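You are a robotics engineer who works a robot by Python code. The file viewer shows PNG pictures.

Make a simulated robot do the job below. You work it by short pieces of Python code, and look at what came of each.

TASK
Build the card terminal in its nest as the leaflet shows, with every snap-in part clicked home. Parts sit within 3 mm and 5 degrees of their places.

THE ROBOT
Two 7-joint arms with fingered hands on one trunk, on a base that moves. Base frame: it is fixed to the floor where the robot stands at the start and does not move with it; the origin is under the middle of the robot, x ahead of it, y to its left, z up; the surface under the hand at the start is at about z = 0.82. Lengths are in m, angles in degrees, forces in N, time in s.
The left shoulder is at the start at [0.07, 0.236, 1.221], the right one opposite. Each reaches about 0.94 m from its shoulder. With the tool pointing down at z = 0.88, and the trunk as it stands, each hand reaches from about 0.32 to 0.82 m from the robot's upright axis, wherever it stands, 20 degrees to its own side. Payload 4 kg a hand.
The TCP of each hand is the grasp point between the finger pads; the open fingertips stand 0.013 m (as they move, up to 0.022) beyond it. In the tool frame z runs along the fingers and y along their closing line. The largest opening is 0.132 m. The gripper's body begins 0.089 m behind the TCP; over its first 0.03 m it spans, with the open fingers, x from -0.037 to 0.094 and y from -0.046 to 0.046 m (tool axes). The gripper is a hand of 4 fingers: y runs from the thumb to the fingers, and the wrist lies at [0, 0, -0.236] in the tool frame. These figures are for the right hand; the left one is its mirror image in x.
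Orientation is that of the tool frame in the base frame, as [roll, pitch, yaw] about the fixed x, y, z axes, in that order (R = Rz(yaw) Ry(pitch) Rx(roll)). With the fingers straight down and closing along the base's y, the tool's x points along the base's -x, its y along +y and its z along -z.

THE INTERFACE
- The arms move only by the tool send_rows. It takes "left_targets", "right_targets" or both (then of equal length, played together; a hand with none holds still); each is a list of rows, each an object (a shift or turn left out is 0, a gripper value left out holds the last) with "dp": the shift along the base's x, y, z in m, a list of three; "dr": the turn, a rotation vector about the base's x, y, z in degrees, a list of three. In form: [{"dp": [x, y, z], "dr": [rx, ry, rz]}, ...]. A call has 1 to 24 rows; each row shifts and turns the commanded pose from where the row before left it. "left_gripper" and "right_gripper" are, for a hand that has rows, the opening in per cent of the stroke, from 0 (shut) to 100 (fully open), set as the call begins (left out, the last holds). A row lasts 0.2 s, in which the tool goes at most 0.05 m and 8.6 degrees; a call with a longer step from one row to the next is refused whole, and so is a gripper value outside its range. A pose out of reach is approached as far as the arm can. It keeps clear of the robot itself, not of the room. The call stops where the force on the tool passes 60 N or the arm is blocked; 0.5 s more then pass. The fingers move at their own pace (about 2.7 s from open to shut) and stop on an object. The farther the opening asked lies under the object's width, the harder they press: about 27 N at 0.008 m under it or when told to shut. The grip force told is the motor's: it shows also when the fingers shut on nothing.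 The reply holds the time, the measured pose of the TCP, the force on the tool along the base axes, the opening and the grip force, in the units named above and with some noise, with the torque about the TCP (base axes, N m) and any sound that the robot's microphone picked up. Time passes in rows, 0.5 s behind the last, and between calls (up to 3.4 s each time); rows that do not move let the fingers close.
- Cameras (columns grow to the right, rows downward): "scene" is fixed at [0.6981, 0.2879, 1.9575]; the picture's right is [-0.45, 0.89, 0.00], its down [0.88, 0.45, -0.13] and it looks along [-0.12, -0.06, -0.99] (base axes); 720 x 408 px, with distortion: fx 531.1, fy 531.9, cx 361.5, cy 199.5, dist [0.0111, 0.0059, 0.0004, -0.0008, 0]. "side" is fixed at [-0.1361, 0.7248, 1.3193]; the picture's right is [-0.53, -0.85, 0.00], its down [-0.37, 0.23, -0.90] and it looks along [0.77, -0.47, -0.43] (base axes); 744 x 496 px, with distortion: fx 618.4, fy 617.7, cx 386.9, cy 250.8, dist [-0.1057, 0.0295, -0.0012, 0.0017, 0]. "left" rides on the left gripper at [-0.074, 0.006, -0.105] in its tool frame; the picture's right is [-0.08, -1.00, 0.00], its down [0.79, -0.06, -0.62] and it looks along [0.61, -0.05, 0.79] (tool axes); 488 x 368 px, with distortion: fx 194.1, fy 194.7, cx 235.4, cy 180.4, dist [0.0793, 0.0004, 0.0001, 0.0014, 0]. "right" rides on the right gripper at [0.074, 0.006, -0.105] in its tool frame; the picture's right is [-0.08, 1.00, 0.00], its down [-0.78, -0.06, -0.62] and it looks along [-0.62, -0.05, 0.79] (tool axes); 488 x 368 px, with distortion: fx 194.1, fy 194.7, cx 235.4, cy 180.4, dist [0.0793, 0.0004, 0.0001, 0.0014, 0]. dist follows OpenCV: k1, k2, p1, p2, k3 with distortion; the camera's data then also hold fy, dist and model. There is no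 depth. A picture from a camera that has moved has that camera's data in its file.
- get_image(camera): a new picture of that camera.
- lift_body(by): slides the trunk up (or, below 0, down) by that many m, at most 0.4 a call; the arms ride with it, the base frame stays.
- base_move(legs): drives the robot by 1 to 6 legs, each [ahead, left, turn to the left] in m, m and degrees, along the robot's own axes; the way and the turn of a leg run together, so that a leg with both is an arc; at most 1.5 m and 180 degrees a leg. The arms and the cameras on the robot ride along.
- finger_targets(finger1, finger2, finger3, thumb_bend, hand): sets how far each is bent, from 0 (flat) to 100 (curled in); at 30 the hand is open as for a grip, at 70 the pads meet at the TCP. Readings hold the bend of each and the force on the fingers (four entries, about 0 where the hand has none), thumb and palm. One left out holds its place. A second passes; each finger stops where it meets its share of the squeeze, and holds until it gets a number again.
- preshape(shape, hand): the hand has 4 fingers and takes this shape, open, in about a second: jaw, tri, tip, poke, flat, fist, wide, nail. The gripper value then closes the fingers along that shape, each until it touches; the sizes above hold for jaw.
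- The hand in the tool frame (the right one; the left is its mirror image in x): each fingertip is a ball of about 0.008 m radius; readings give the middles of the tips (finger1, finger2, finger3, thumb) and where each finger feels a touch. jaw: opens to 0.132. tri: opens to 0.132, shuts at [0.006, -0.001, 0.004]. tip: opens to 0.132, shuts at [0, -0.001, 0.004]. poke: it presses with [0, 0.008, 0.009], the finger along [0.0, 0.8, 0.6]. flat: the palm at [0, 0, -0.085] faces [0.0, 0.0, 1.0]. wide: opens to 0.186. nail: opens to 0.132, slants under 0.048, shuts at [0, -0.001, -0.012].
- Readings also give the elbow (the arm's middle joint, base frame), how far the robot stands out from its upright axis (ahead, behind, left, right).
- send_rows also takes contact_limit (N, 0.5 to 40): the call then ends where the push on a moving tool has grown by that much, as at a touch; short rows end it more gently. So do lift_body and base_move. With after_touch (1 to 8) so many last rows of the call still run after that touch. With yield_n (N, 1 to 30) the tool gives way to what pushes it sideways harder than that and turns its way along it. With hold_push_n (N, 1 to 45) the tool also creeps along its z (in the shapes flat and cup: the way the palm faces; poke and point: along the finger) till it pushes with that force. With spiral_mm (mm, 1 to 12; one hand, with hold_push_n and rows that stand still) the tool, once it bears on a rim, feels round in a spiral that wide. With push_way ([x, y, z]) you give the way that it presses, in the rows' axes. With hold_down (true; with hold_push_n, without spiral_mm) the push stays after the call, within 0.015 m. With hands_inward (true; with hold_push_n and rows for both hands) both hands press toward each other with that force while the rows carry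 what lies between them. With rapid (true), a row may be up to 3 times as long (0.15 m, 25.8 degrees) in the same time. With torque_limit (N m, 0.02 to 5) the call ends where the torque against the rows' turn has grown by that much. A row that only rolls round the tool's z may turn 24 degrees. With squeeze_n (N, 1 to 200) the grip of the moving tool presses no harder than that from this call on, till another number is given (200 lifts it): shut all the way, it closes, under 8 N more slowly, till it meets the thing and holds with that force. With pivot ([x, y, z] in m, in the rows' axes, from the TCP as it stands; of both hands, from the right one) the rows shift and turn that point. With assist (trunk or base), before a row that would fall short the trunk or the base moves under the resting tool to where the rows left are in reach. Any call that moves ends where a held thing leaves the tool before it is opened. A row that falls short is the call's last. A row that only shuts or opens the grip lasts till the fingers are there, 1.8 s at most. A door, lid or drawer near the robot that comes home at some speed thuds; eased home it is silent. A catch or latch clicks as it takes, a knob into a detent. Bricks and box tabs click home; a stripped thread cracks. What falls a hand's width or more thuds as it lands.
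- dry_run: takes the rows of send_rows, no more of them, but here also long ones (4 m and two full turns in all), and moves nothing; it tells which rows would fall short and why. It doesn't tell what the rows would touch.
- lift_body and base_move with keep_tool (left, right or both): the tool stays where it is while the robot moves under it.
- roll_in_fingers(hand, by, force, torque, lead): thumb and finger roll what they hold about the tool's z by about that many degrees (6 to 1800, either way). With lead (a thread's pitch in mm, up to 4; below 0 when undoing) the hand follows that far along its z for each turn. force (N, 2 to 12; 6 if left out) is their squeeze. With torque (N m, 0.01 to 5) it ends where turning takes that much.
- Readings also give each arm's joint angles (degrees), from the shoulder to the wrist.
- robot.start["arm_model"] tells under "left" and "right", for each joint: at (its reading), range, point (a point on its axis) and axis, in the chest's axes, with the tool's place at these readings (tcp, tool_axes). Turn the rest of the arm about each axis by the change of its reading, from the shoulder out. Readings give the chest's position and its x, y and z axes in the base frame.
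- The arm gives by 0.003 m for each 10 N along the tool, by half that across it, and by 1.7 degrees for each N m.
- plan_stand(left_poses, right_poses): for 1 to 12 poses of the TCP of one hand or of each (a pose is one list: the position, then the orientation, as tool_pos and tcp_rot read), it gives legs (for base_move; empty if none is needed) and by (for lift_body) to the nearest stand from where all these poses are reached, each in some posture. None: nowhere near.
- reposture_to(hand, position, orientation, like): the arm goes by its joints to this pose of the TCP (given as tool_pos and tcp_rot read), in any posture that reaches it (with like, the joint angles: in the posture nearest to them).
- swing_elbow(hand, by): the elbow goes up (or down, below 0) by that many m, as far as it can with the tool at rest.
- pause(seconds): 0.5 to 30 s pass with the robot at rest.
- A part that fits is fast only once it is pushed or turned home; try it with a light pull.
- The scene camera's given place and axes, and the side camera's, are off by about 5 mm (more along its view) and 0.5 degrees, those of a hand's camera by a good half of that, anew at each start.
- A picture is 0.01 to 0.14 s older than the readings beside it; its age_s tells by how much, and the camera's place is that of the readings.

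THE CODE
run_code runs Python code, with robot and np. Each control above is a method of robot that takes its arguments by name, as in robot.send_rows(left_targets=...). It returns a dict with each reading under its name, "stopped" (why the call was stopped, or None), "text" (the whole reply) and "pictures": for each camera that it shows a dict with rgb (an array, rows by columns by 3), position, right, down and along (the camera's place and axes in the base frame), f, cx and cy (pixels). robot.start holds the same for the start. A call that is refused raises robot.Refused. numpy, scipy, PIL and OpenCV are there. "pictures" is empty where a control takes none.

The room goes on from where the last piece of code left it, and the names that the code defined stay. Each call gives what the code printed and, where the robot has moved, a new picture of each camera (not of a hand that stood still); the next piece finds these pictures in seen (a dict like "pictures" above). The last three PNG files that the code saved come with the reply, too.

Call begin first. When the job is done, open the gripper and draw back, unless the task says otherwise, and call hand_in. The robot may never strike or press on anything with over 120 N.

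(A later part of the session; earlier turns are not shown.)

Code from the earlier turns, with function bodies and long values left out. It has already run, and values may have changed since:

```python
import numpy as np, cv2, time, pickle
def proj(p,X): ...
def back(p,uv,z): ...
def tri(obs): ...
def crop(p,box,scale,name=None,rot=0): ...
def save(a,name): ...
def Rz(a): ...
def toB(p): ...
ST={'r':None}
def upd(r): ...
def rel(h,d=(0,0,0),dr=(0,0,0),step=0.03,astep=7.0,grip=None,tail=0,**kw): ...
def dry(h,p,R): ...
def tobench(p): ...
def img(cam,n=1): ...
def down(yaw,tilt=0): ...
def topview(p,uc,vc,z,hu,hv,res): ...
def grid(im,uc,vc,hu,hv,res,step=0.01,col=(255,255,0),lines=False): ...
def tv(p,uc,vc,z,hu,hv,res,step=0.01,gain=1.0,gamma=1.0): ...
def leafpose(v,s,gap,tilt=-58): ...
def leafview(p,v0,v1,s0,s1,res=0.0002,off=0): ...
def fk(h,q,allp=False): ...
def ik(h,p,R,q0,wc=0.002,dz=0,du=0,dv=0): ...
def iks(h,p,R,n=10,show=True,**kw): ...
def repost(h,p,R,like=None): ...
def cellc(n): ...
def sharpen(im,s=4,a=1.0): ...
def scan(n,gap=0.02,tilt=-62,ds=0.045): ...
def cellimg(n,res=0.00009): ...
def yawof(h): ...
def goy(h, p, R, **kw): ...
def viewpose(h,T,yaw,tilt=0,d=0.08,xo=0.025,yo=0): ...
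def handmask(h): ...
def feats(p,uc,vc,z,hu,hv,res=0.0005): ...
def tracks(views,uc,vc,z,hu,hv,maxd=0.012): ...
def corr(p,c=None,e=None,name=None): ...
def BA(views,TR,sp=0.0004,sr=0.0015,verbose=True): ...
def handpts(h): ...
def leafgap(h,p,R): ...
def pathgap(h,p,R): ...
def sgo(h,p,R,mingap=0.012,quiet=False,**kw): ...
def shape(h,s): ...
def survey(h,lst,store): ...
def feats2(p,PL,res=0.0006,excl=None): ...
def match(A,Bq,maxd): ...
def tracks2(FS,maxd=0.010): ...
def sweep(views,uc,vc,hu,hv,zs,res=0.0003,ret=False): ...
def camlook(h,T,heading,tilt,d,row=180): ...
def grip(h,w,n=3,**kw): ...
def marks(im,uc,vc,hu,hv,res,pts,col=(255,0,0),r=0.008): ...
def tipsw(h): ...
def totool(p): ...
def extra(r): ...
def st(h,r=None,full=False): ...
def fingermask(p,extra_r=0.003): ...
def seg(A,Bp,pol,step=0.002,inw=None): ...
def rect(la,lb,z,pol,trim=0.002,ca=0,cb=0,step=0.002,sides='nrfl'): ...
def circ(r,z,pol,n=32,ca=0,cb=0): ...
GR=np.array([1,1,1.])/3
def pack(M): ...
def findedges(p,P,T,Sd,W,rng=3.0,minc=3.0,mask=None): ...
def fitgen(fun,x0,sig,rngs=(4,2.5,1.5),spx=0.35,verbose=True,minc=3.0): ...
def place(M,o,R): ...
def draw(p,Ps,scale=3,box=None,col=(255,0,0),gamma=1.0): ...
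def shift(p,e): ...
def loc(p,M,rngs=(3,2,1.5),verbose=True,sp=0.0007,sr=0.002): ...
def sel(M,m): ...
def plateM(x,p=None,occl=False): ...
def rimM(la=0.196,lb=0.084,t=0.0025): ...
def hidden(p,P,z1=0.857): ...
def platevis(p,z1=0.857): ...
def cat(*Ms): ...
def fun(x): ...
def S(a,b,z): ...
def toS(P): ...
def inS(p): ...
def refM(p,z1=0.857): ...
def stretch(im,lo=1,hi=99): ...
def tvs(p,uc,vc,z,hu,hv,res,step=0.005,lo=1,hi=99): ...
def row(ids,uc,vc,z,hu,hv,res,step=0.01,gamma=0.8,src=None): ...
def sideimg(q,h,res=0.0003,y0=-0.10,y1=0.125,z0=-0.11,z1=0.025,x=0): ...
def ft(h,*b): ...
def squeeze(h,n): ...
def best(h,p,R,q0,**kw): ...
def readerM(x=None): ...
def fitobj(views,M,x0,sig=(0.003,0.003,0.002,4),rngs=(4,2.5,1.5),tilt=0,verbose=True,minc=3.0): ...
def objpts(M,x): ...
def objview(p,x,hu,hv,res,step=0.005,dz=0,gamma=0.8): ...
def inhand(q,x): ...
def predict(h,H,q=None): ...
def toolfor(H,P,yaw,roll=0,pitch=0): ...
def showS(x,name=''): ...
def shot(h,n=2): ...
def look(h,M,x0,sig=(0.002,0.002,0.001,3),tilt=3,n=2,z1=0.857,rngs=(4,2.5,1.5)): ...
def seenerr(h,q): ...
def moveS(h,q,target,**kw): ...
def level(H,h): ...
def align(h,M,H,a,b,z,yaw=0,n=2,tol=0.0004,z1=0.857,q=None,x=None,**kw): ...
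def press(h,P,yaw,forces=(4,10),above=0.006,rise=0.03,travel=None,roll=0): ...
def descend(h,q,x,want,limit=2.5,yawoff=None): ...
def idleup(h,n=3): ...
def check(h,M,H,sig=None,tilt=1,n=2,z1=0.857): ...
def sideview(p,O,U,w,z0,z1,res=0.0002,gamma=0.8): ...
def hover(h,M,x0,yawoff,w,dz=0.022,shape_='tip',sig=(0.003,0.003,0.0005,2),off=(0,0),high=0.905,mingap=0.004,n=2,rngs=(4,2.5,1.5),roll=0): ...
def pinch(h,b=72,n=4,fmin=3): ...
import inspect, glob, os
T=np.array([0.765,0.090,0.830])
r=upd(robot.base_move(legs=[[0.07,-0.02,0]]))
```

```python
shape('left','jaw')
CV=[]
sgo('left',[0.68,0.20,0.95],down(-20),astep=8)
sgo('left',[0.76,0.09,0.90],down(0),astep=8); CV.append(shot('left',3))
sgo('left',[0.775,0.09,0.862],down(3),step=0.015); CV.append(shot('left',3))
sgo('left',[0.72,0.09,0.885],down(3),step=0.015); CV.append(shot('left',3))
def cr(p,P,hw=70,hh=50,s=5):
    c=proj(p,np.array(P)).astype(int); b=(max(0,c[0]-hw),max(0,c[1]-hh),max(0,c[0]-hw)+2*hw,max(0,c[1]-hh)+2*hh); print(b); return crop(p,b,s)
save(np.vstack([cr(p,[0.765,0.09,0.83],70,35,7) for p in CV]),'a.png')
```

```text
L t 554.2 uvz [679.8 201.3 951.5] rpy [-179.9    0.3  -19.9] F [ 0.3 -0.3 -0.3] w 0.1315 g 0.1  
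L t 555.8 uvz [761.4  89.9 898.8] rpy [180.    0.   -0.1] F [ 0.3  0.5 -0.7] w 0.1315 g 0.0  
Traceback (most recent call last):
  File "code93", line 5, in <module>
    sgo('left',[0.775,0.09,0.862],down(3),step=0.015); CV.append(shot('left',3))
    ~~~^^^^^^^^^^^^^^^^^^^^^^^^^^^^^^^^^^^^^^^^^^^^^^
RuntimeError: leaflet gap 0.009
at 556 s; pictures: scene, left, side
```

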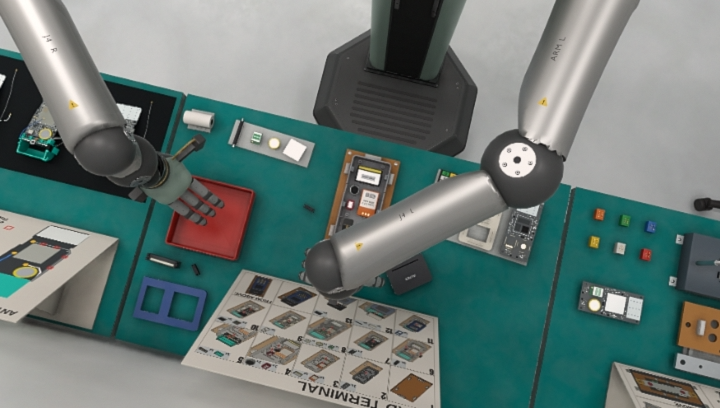

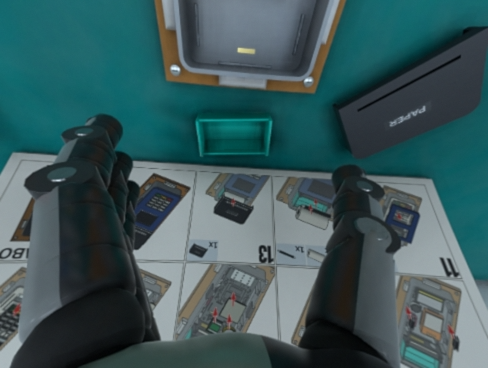

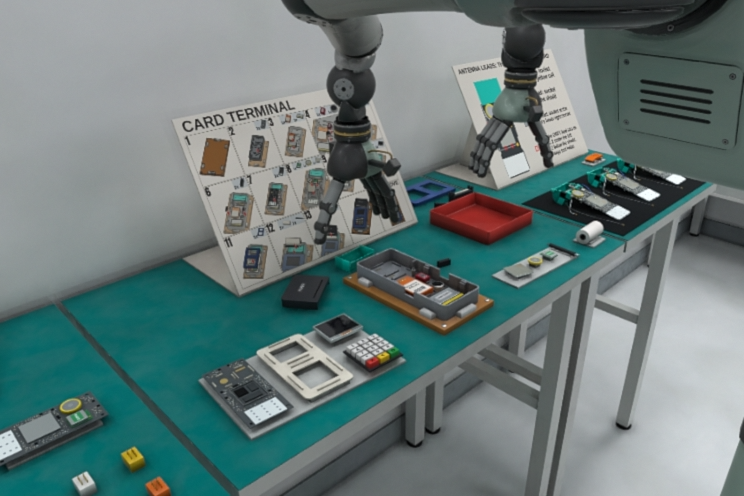

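```python
def cr(p,P,hw=70,hh=50,s=5,rot=0):
    c=proj(p,np.array(P)).astype(int); b=(max(0,c[0]-hw),max(0,c[1]-hh),max(0,c[0]-hw)+2*hw,max(0,c[1]-hh)+2*hh); print(b); return crop(p,b,s,rot=rot)
sgo('left',[0.762,0.09,0.858],down(3),step=0.015); CV.append(shot('left',3))
sgo('left',[0.72,0.09,0.885],down(3),step=0.015); CV.append(shot('left',3))
sgo('left',[0.72,0.10,0.90],down(3),step=0.015)
grip('left',0.09,n=2)
sgo('left',[0.735,0.10,0.895],down(-88),astep=8); CV.append(shot('left',3))
sgo('left',[0.735,0.15,0.895],down(-88),astep=8); CV.append(shot('left',3))
save(np.vstack([cr(p,[0.765,0.09,0.83],60,32,8) for p in CV[:3]]),'a.png')
save(np.hstack([cr(p,[0.765,0.09,0.83],40,45,8) for p in CV[3:]]),'b.png')
```

```text
L t 557.4 uvz [761.1  89.7 858.3] rpy [180.   -0.3   2.8] F [-0.3  1.   0.3] w 0.1315 g 0.1  
L t 558.8 uvz [719.9  89.8 884.6] rpy [179.9   0.    2.9] F [-0.1 -0.3 -0.2] w 0.1315 g 0.0  
L t 559.8 uvz [720.2 100.8 899.5] rpy [-179.9    0.1    3.4] F [-0.4  0.2  0.6] w 0.1315 g 0.1  
L t 564.6 uvz [733.8 100.  895.6] rpy [179.7  -0.1 -88.2] F [-0.  -0.1 -1. ] w 0.0882 g 0.0  
L t 565.6 uvz [735.1 149.1 893.7] rpy [-179.9    0.2  -88.1] F [ 0.3 -1.  -0.2] w 0.0882 g 0.0  
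(np.int64(172), np.int64(101), np.int64(292), np.int64(165))
(np.int64(173), np.int64(124), np.int64(293), np.int64(188))
(np.int64(167), np.int64(145), np.int64(287), np.int64(209))
(np.int64(225), np.int64(99), np.int64(305), np.int64(189))
(np.int64(215), np.int64(140), np.int64(295), np.int64(230))
at 566 s; pictures: scene, left, side, a.png, b.png
```

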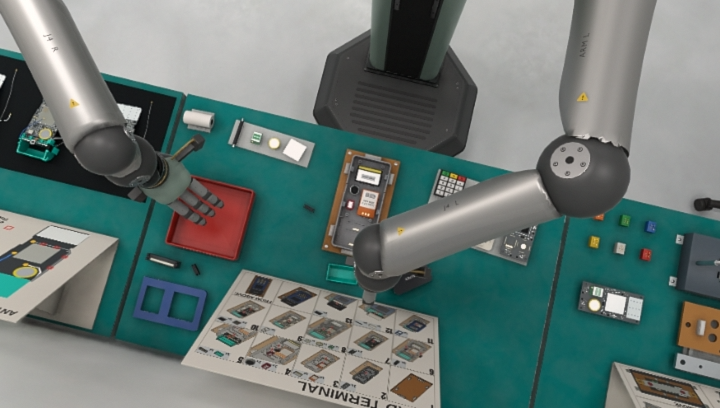

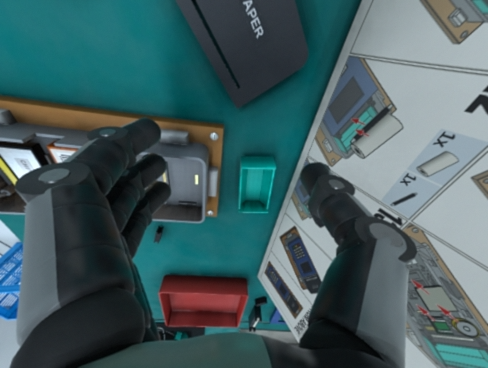

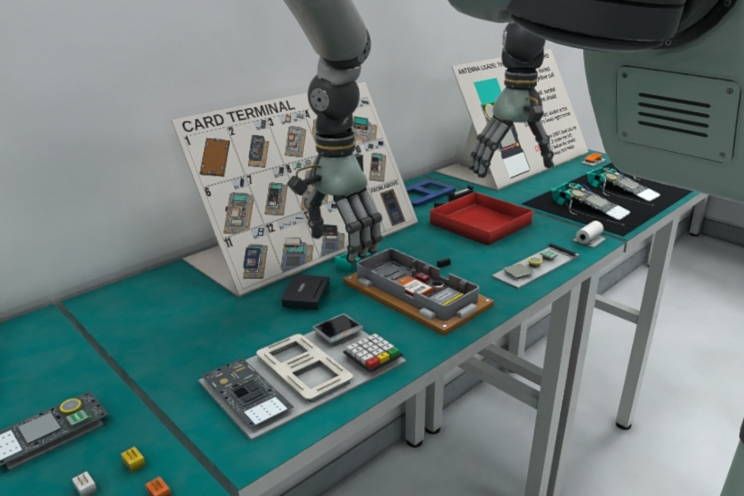

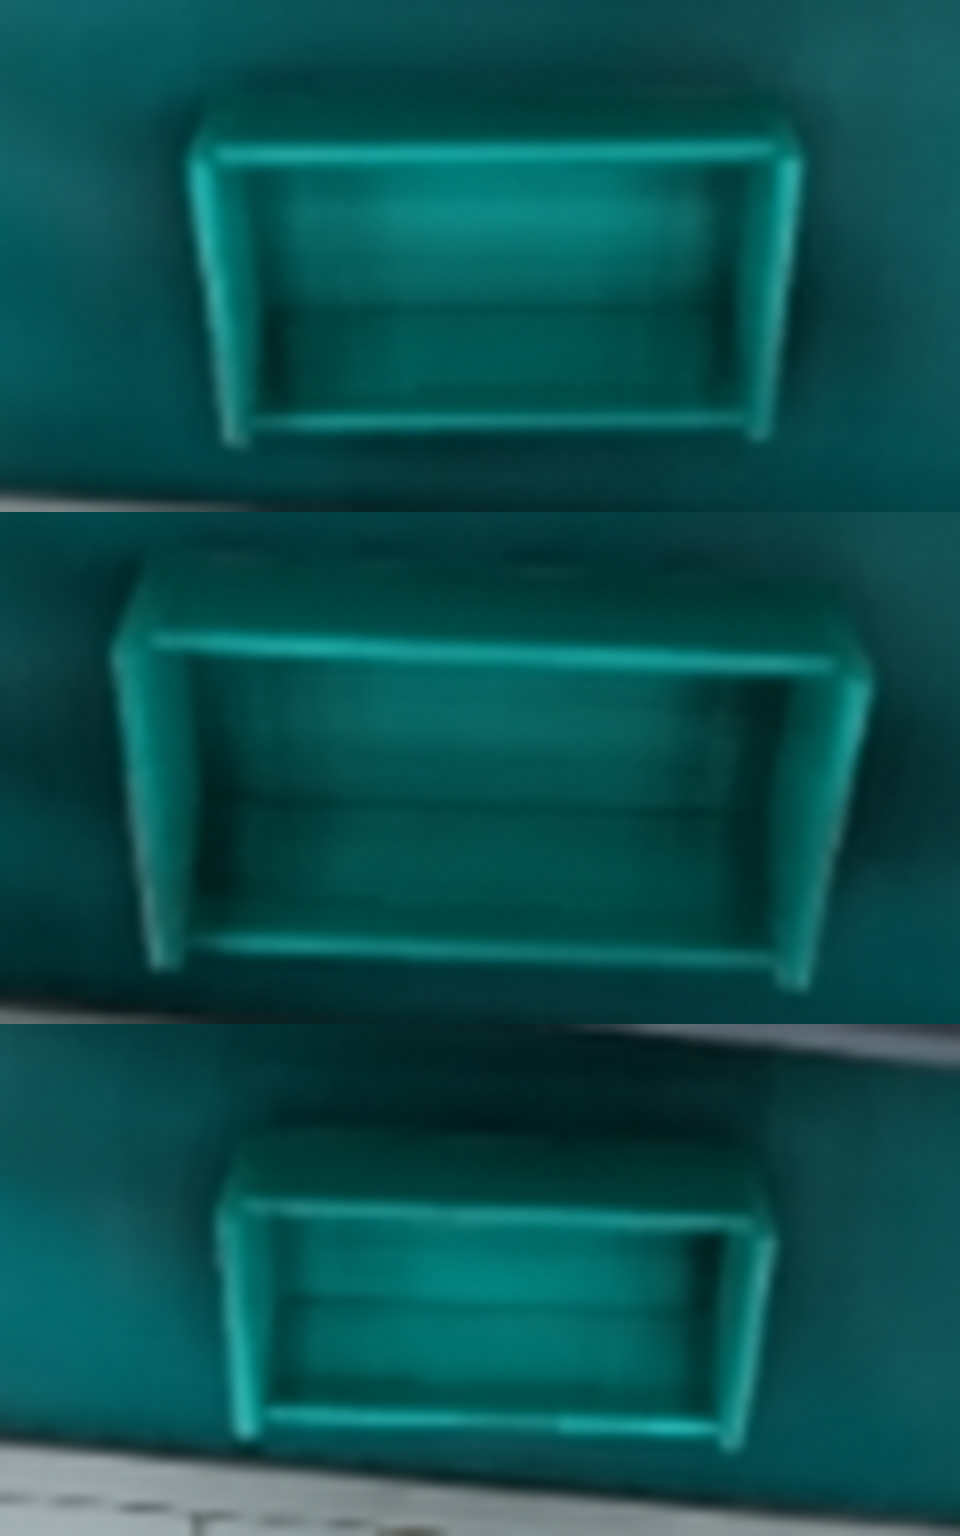

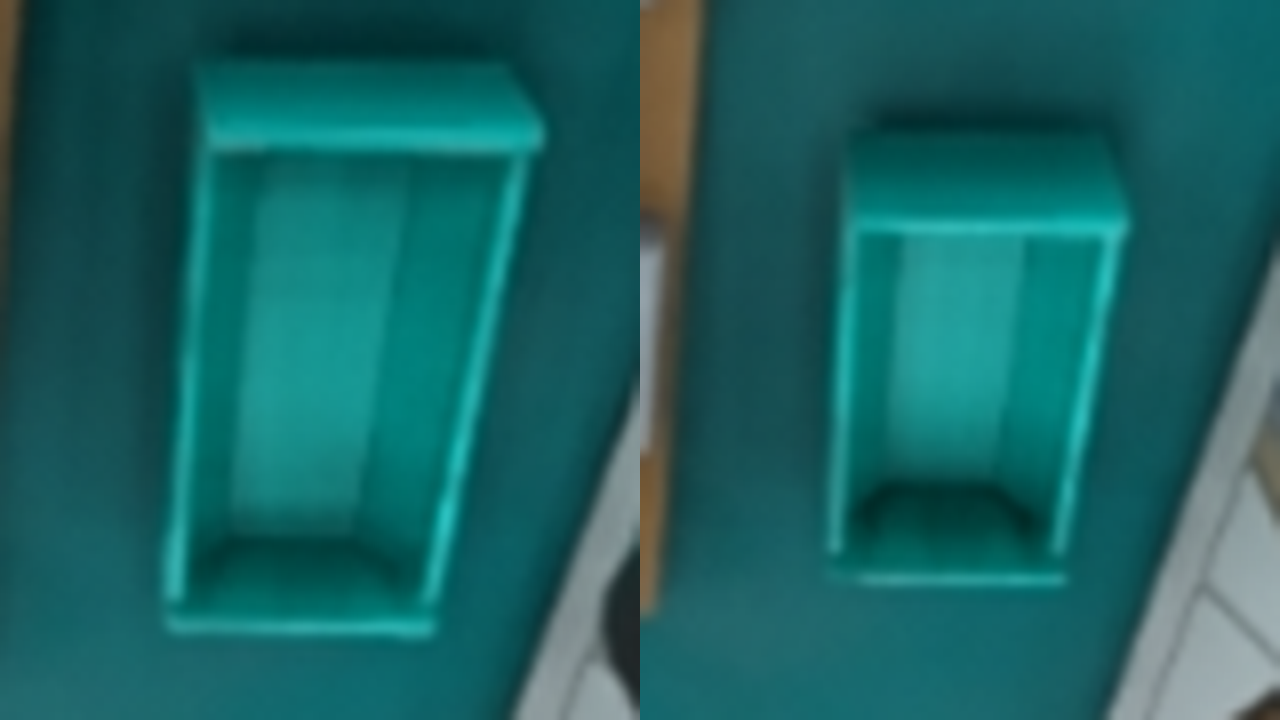

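```python
bx=[(172,101),(173,124),(167,145),(225,99),(215,140)]
off=[(0,0),(0,512),(0,1024),(0,0),(640,0)]
def px(i,x,y): return (CV[i],np.array([bx[i][0]+(x-off[i][0]+0.5)/8-0.5,bx[i][1]+(y-off[i][1]+0.5)/8-0.5]))
for nm,ob in {'cheek far-left':[px(0,760,436),px(1,795,985),px(2,732,1445),px(3,541,140),px(4,1125,224)],
              'cheek far-right':[px(0,235,442),px(1,165,965),px(2,246,1437),px(3,432,629),px(4,1063,579)],
              'cheek near-left':[px(0,792,162),px(1,858,685),px(2,767,1240),px(3,208,142),px(4,852,224)],
              'cheek near-right':[px(0,198,165),px(1,125,655),px(2,225,1213),px(3,169,625),px(4,830,576)],
              'wall far-right':[px(0,250,424),px(1,187,941),px(2,262,1414),px(3,432,600),px(4,1057,552)],
              'wall near-right':[px(0,215,155),px(1,152,638),px(2,243,1205),px(3,175,598),px(4,835,550)],
              'floor far-right':[px(0,270,310),px(1,205,795),px(2,280,1298),px(3,355,540),px(4,1000,483)]}.items():
    X,e=tri(ob); print(nm,(X*1000).round(1),e)
for i in (3,4):
    for x,y in ([(195,63),(505,65)] if i==3 else [(845,133),(1100,133)]): print((back(*px(i,x,y),0.8202)*1000).round(1))
for x,y in [(232,535),(355,540),(265,160),(408,160)]: print([ (back(*px(3,x,y),z)*1000).round(1) for z in (0.822,0.824)])
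```

```text
cheek far-left [778.3 122.8 841.1] [[-0.1, -0.6], [0.5, 0.3], [-0.3, 0.2], [-0.2, 0.1], [0.3, -0.1]]
cheek far-right [783.2  61.4 841.5] [[0.1, -0.5], [0.4, 0.6], [-0.1, -0.4], [0.4, 0.5], [-0.1, -0.1]]
cheek near-left [745.3 120.  842.2] [[-0.3, -0.7], [0.8, 0.7], [-0.5, 0.0], [0.1, -0.2], [0.0, 0.0]]
cheek near-right [749.9  58.7 841.6] [[-0.2, -0.9], [0.7, 0.1], [-0.3, 0.4], [0.1, 0.3], [0.2, -0.2]]
wall far-right [783.1  62.8 837.4] [[0.2, -0.5], [0.3, 0.4], [-0.1, -0.2], [-0.1, 0.6], [0.3, -0.1]]
wall near-right [750.5  60.2 837.8] [[0.1, -0.5], [0.5, 0.7], [-0.3, -0.3], [-0.0, 0.3], [0.2, -0.1]]
floor far-right [775.2  62.9 823.8] [[-0.7, -0.3], [0.7, 0.9], [-0.3, 0.1], [0.1, -0.3], [-0.4, -0.2]]
[744.9 120.5 820.2]
[778.9 123.5 820.2]
[745.  119.4 820.2]
[778.3 122.8 820.2]
[array([758.9,  60.5, 822. ]), array([758.6,  61.8, 824. ])]
[array([775.6,  61.4, 822. ]), array([775. ,  62.7, 824. ])]
[array([754.3, 111.3, 822. ]), array([754., 112., 824.])]
[array([770.4, 112.9, 822. ]), array([769.9, 113.6, 824. ])]
at 566 s; pictures: none, as the robot has not moved
```

```python
sgo('left',[0.68,0.25,0.95],down(-88),astep=8)
PV=[]
sgo('right',[0.78,-0.27,0.94],down(180),astep=8)
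sgo('right',[0.845,-0.283,0.885],down(180),step=0.02); PV.append(shot('right',3))
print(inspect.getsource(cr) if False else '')
save(cr(PV[0],[0.828,-0.283,0.83],110,70,5),'a.png')
save(tv(PV[0],0.85,-0.26,0.83,0.09,0.11,0.00025),'b.png')
```

```text
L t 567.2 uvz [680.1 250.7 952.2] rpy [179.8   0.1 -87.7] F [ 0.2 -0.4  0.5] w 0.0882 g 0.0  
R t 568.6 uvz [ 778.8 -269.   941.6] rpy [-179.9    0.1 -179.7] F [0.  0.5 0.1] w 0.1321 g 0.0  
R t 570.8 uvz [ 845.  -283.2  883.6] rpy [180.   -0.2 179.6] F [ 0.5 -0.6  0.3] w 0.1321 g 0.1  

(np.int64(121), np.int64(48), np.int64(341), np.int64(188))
at 571 s; pictures: scene, right, left, side, a.png, b.png
```

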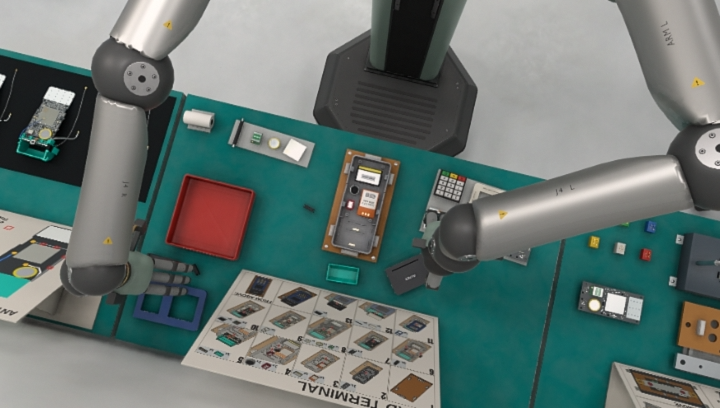

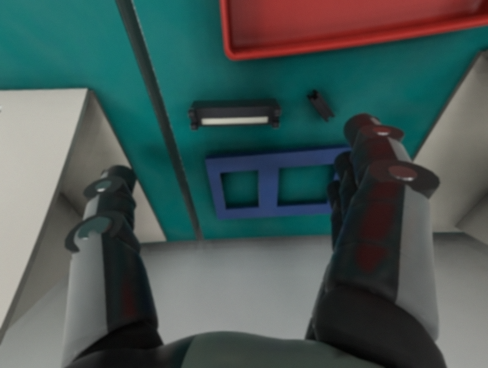

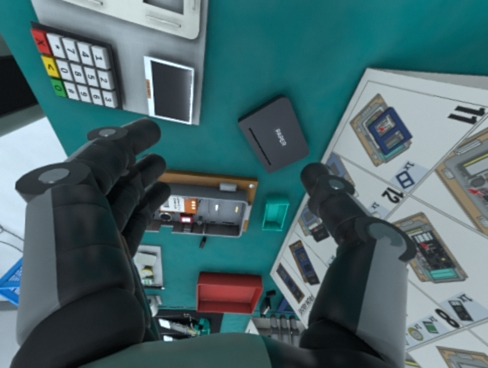

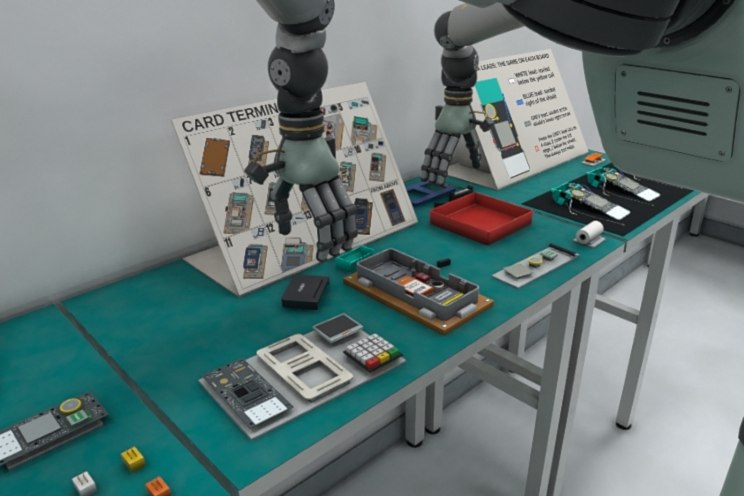

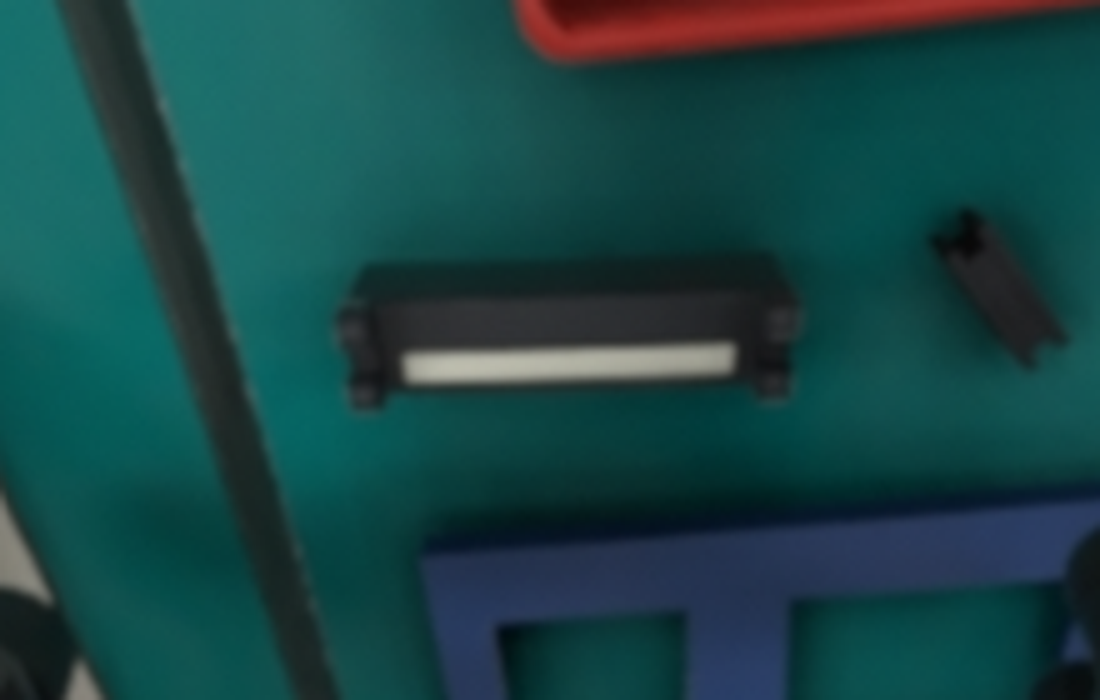

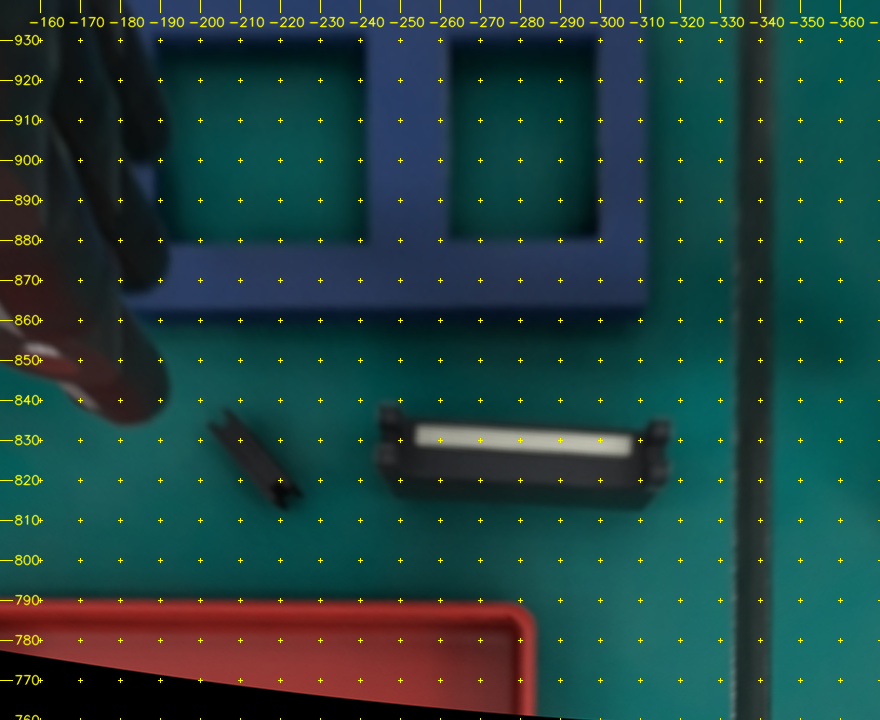

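```python
print('neighbour leaflet corner',back(PV[0],[88,89],0.8202),back(PV[0],[166,240],0.8202), 'our leaflet',back(PV[0],[478,52],0.8202))
sgo('right',[0.80,-0.26,0.885],down(180),step=0.02); PV.append(shot('right',3))
sgo('right',[0.82,-0.27,0.885],down(90),astep=8); PV.append(shot('right',3))
sgo('right',[0.82,-0.22,0.885],down(90),astep=8,mingap=0.008); PV.append(shot('right',3))
sgo('right',[0.83,-0.26,0.885],down(135),astep=8,mingap=0.008); PV.append(shot('right',3))
g=lambda im:(255*(im/255.)**0.6).astype(np.uint8)
save(g(np.hstack([cr(p,[0.822,-0.26,0.83],40,55,7) for p in PV[2:4]])),'a.png')
save(g(np.vstack([cr(p,[0.822,-0.26,0.83],80,45,7) for p in (PV[1],PV[4])])),'b.png')
```

```text
neighbour leaflet corner [ 0.8026 -0.3902  0.8202] [ 0.9948 -0.3896  0.8202] our leaflet [ 0.8057 -0.1175  0.8202]
R t 572.1 uvz [ 799.5 -259.5  886.3] rpy [-179.9   -0.2 -180. ] F [ 0.4 -0.5  0.2] w 0.1321 g 0.0  
R t 575.6 uvz [ 821.9 -270.6  884.8] rpy [-180.     0.3   90.2] F [-0.9  0.  -0.4] w 0.1321 g 0.0  
R t 576.7 uvz [ 819.5 -220.6  885.6] rpy [179.8  -0.1  90.2] F [-0.2  1.2 -0.2] w 0.1321 g 0.1  
R t 578.5 uvz [ 830.8 -260.5  884.3] rpy [-179.8    0.1  134.9] F [ 0.7  0.3 -0.2] w 0.1321 g 0.1  
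(np.int64(191), np.int64(70), np.int64(271), np.int64(180))
(np.int64(197), np.int64(119), np.int64(277), np.int64(229))
(np.int64(153), np.int64(113), np.int64(313), np.int64(203))
(np.int64(144), np.int64(85), np.int64(304), np.int64(175))
at 578 s; pictures: scene, right, side, a.png, b.png
```

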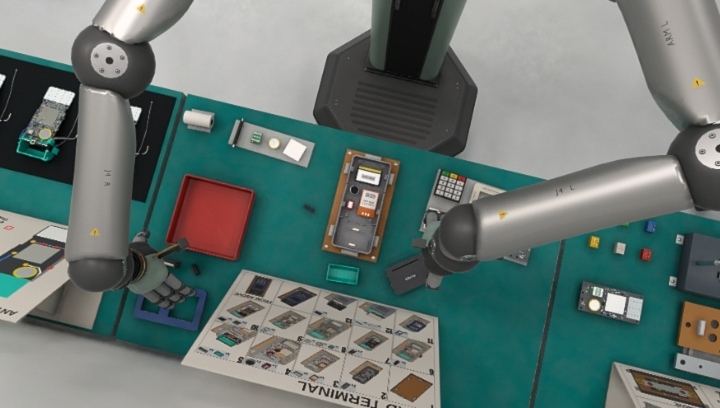

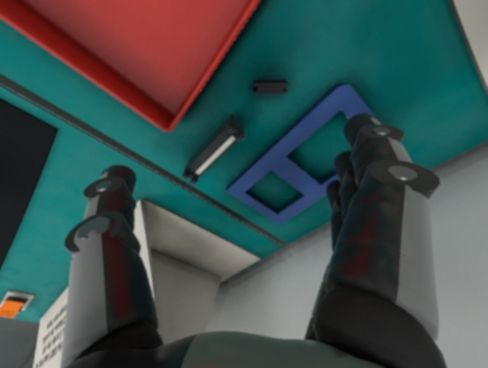

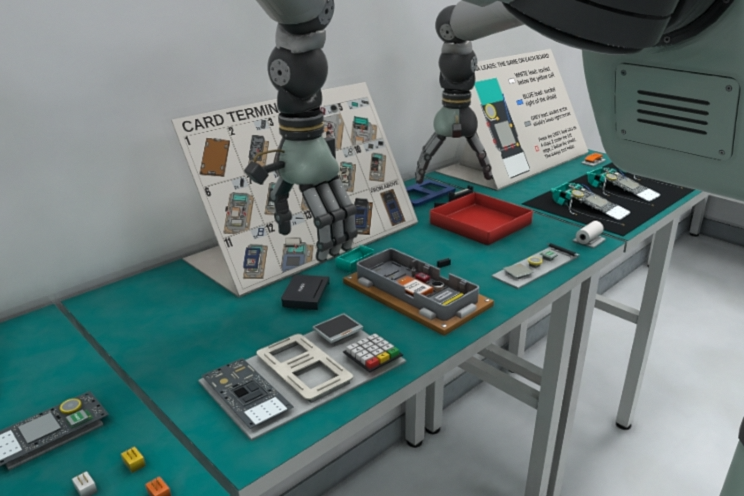

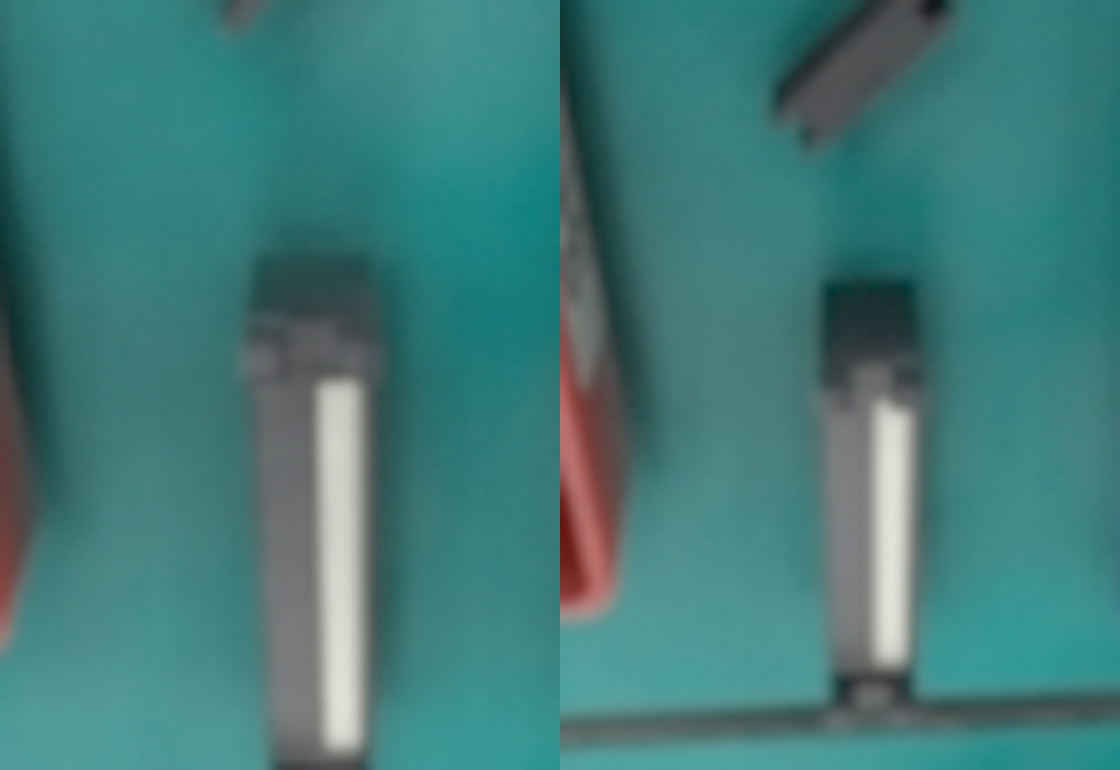

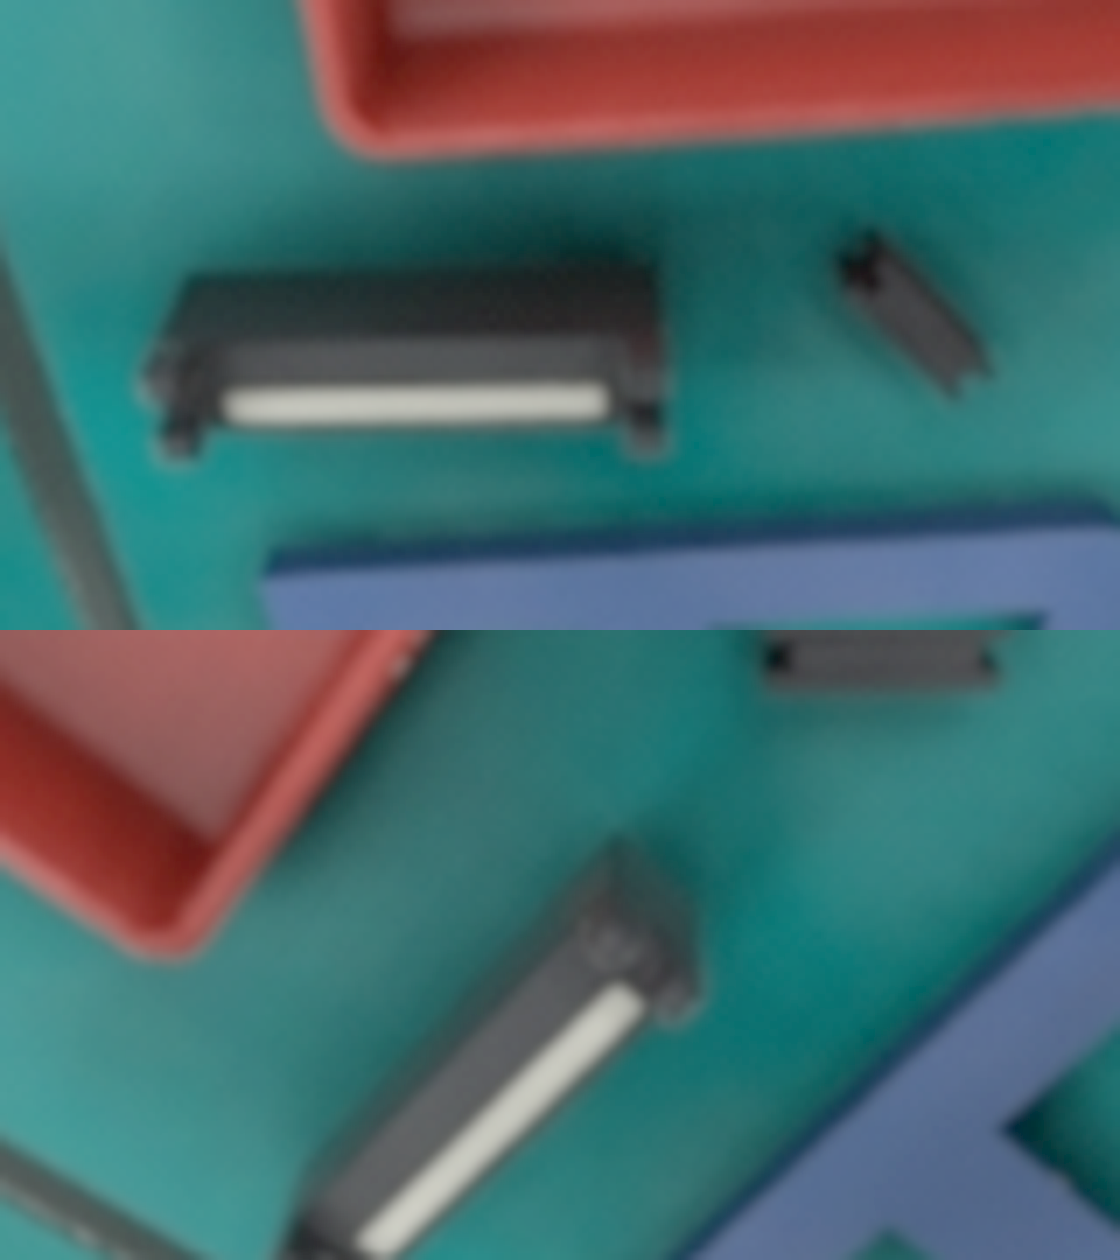

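```python
def strip(la,lb,ca=0,z=0): return pack(rect(la,lb,z,GR,trim=0.001,ca=ca,step=0.0015))
fun=lambda x:[(p,)+place((lambda M:M)(pack(seg([-x[4]/2,0.024,0],[-x[4]/2,-0.024,0],GR,0.002)+seg([x[4]/2,-0.024,0],[x[4]/2,0.024,0],GR,0.002)+seg([-0.001,-x[5]/2,0],[0.001,-x[5]/2,0],GR,0.0005)+seg([0.001,x[5]/2,0],[-0.001,x[5]/2,0],GR,0.0005))),x[:3],Rz(x[3])) for p in PV]
X,e=tri([(PV[0],[121+568/5,48+363/5]),(PV[1],[153+415/7,113+404/7]),(PV[2],[191+341/7,70+560/7])]); print(X,e)
xs,sd=fitgen(fun,[X[0],X[1],X[2],-2,0.005,0.052],[0.003,0.003,0.003,3,0.002,0.003]); print(xs,sd)
xp=np.r_[xs[:4],0,0]
save(np.hstack([objview(p,xp,0.03,0.045,0.0002,gamma=0.6) for p in PV[:3]]),'a.png')
# side views on the near face and on the left end
R=Rz(xs[3])
a=[sideview(p,xs[:3]+R@[-0.010,0.045,0],R@[0,-1,0],0.09,0.815,0.855,res=0.0002,gamma=0.5) for p in (PV[1],PV[0])]
b=[sideview(p,xs[:3]+R@[0.04,0.033,0],R@[-1,0,0],0.09,0.815,0.855,res=0.0002,gamma=0.5) for p in (PV[3],PV[2])]
save(cv2.resize(np.vstack([np.hstack(a),np.hstack(b)]),None,fx=1.4,fy=1.4,interpolation=cv2.INTER_CUBIC),'b.png')
```

```text
[ 0.8277 -0.2801  0.8383] [[0.2, 0.8], [0.7, -1.1], [0.3, 1.0]]
  fit n 300 inl 0.82 med 0.18
[ 0.8268 -0.2806  0.8405 -3.0793  0.0048  0.0505] [0.0001 0.0001 0.0002 0.2087 0.0001 0.0002]
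at 578 s; pictures: a.png, b.png
```

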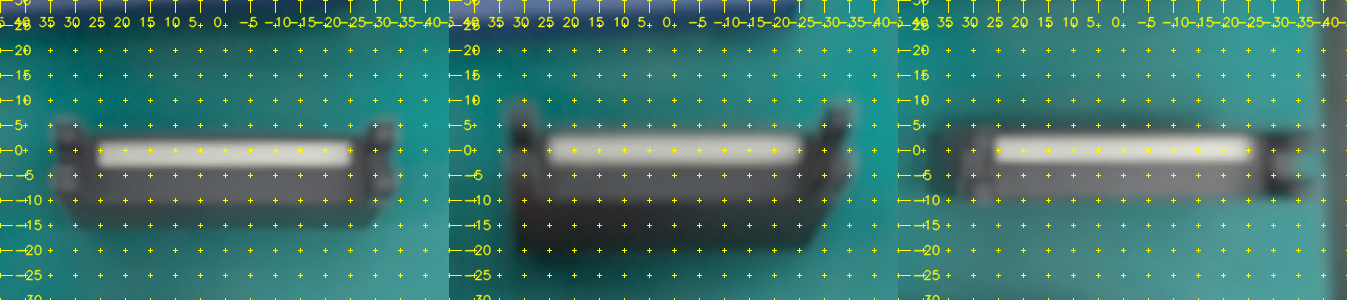

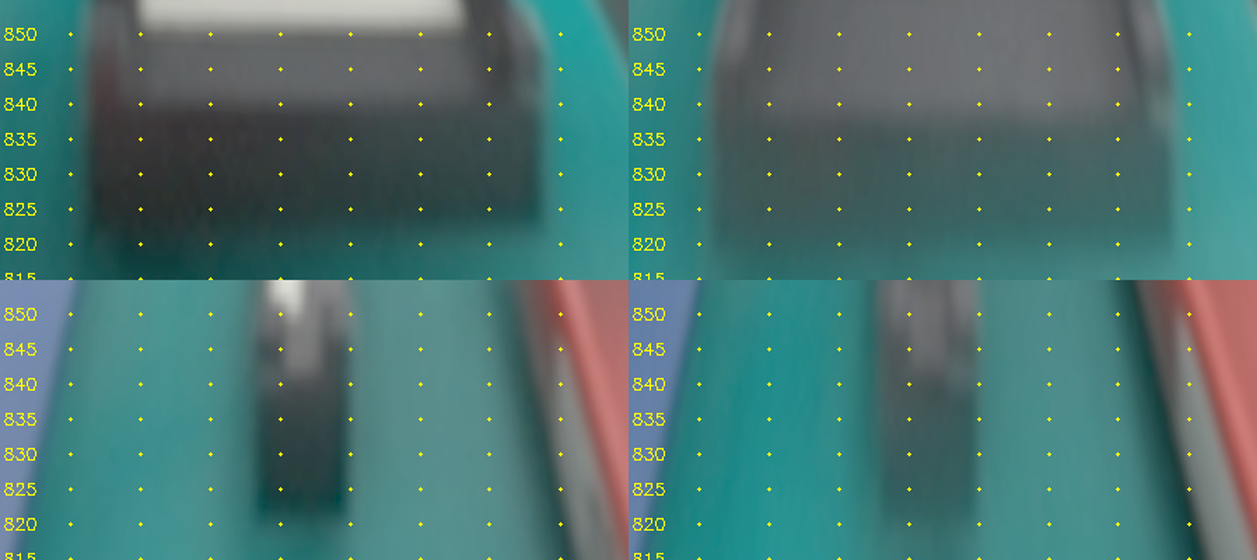

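```python
MP=pack(rect(0.0048,0.0505,0,GR,trim=0.001,ca=-0.003,step=0.0015))
xP=fitobj(PV,MP,[0.8238,-0.2804,0.8405,176.9],sig=(0.002,0.002,0.001,2))
rel('right',[0,0,0.04])
grip('right',0.085,n=2)
sgo('right',[0.80,-0.265,0.925],down(225),astep=8,quiet=True)
sgo('right',[0.80,-0.265,0.925],down(300),astep=8,quiet=True)
sgo('right',[xP[0],xP[1],0.925],down(xP[3]+180),astep=8); st('right',full=True)
sgo('right',[xP[0],xP[1],0.872],down(xP[3]+180),step=0.015)
q=shot('right',3); x=fitobj([q],MP,xP[:4],sig=(0.002,0.002,0.0005,2)); print((inhand(q,x)[0]*1000).round(1),q['tips']*1000)
save(g(cr(q,x[:3],90,55,6)),'a.png')
```

```text
fit n 350 inl 0.81 med 0.17
  obj mm [ 823.8  -280.43  840.49] yaw,roll,pitch [176.91   0.     0.  ] sd [0.06 0.19 0.17] [0.18 0.   0.  ]
R t 589.1 uvz [ 823.6 -280.6  924.1] rpy [179.8   0.2  -3.3] F [-0.4  0.3  0.6] w 0.0863 g 0.0  
R t 589.1 uvz [ 823.6 -280.6  924.1] rpy [179.8   0.2  -3.3] F [-0.4  0.3  0.6] w 0.0863 g 0.0  
   q [97.7, 29.4, -133.2, 52.3, -60.7, 28.3, -148.9] ff [0.0, 0.0, 0.1, 0.0, 0.1, 0.0] tips [[22.5, 50.1, 6.5], [-0.1, 49.3, 5.9], [-22.5, 49.9, 6.0], [-0.1, -51.5, 3.9]] T [-0.04, -0.02, 0.0]
R t 590.4 uvz [ 823.4 -281.8  871.9] rpy [-179.9   -0.2   -3.4] F [0.7 0.2 0.2] w 0.0863 g 0.1  
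  fit n 70 inl 1.00 med 0.06
  obj mm [ 823.4  -279.85  840.47] yaw,roll,pitch [177.   0.   0.] sd [0.26 0.28 0.47] [0.29 0.   0.  ]
[-0.5 -0.8 32. ] [[ 22.5  50.1   6.5]
 [ -0.1  49.3   5.9]
 [-22.5  49.9   6. ]
 [ -0.1 -51.5   3.9]]
(np.int64(141), np.int64(95), np.int64(321), np.int64(205))
at 590 s; pictures: scene, right, side, a.png
```

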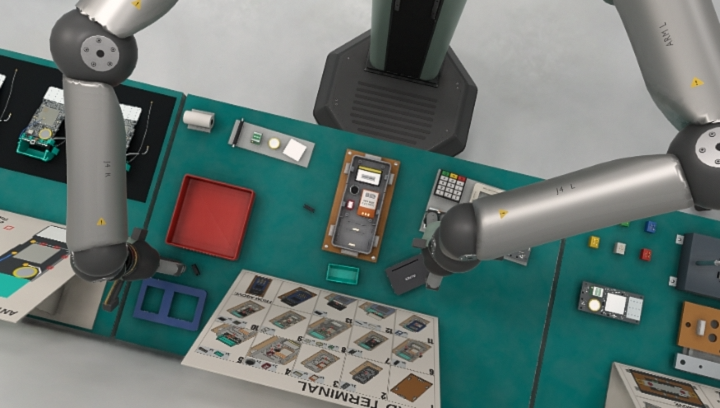

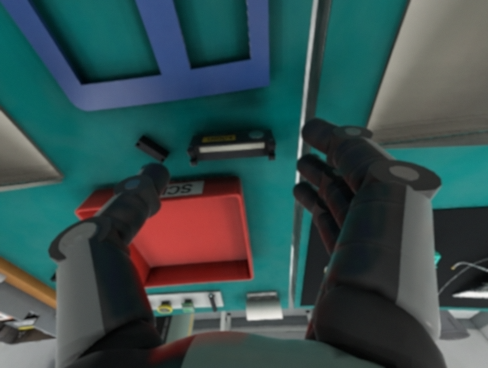

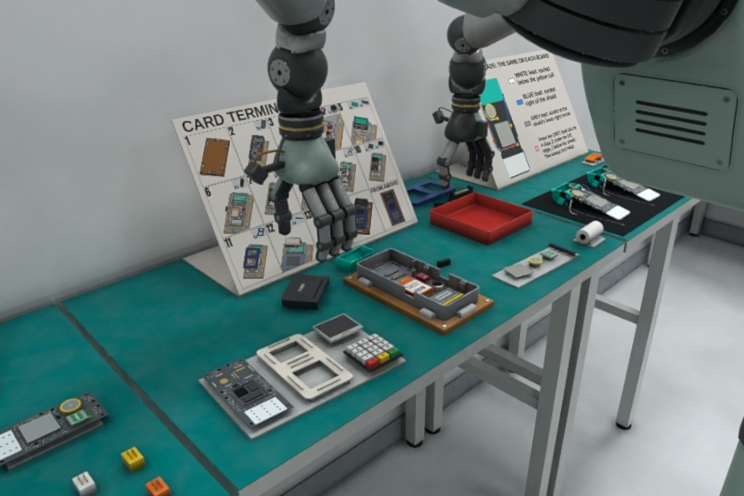

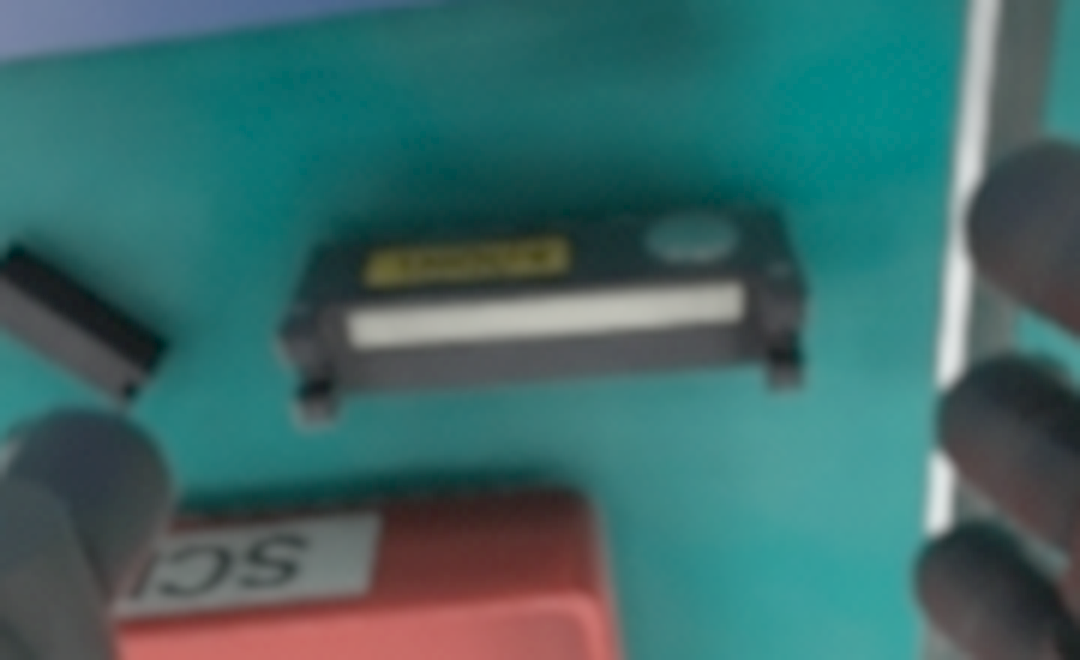

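```python
grip('right',0.074,n=2)
descend('right',q,x,[0,-0.0005,0.001])
q=shot('right',2); x=fitobj([q],MP,x[:4],sig=(0.002,0.002,0.0005,2)); print((inhand(q,x)[0]*1000).round(1),q['tips']*1000)
a=g(cr(q,x[:3],100,55,5))
grip('right',0.054,n=5,squeeze_n=7); st('right',full=True)
q=shot('right',2); x=fitobj([q],MP,x[:4],sig=(0.002,0.002,0.0005,2)); print((inhand(q,x)[0]*1000).round(1))
save(np.vstack([a,g(cr(q,x[:3],100,55,5))]),'a.png')
```

```text
R t 595.3 uvz [ 824.1 -280.6  840.7] rpy [-179.9   -0.2   -3.4] F [-1.  -0.8 -0.1] w 0.074 g 0.0  
  fit n 70 inl 1.00 med 0.09
  obj mm [ 824.03 -279.7   840.3 ] yaw,roll,pitch [177.08   0.     0.  ] sd [0.3  0.25 0.44] [0.28 0.   0.  ]
[-0.1 -0.5  0.7] [[ 23.   44.3   4.9]
 [ -0.2  43.7   6.1]
 [-22.   43.6   5.1]
 [  0.  -47.1   4. ]]
(np.int64(131), np.int64(118), np.int64(331), np.int64(228))
R t 597.1 uvz [ 824.1 -280.5  840.7] rpy [-179.9   -0.2   -3.4] F [-0.1  1.   0.1] w 0.0561 g 6.8  
   q [87.2, 25.8, -133.9, 43.4, -53.2, 28.7, -148.2] ff [0.0, 5.0, 0.1, 0.0, 5.2, 0.0] tips [[23.9, 32.9, 5.2], [0.5, 41.8, 4.7], [-23.0, 33.1, 4.8], [-0.5, -38.5, 2.2]] T [0.0, -0.05, 0.02]
  fit n 65 inl 1.00 med 0.07
  obj mm [ 823.57 -279.8   840.28] yaw,roll,pitch [177.78  -0.     0.  ] sd [0.34 0.78 0.49] [0.3 0.  0. ]
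[-0.5 -0.3  0.7]
(np.int64(131), np.int64(119), np.int64(331), np.int64(229))
at 597 s; pictures: scene, right, side, a.png
```

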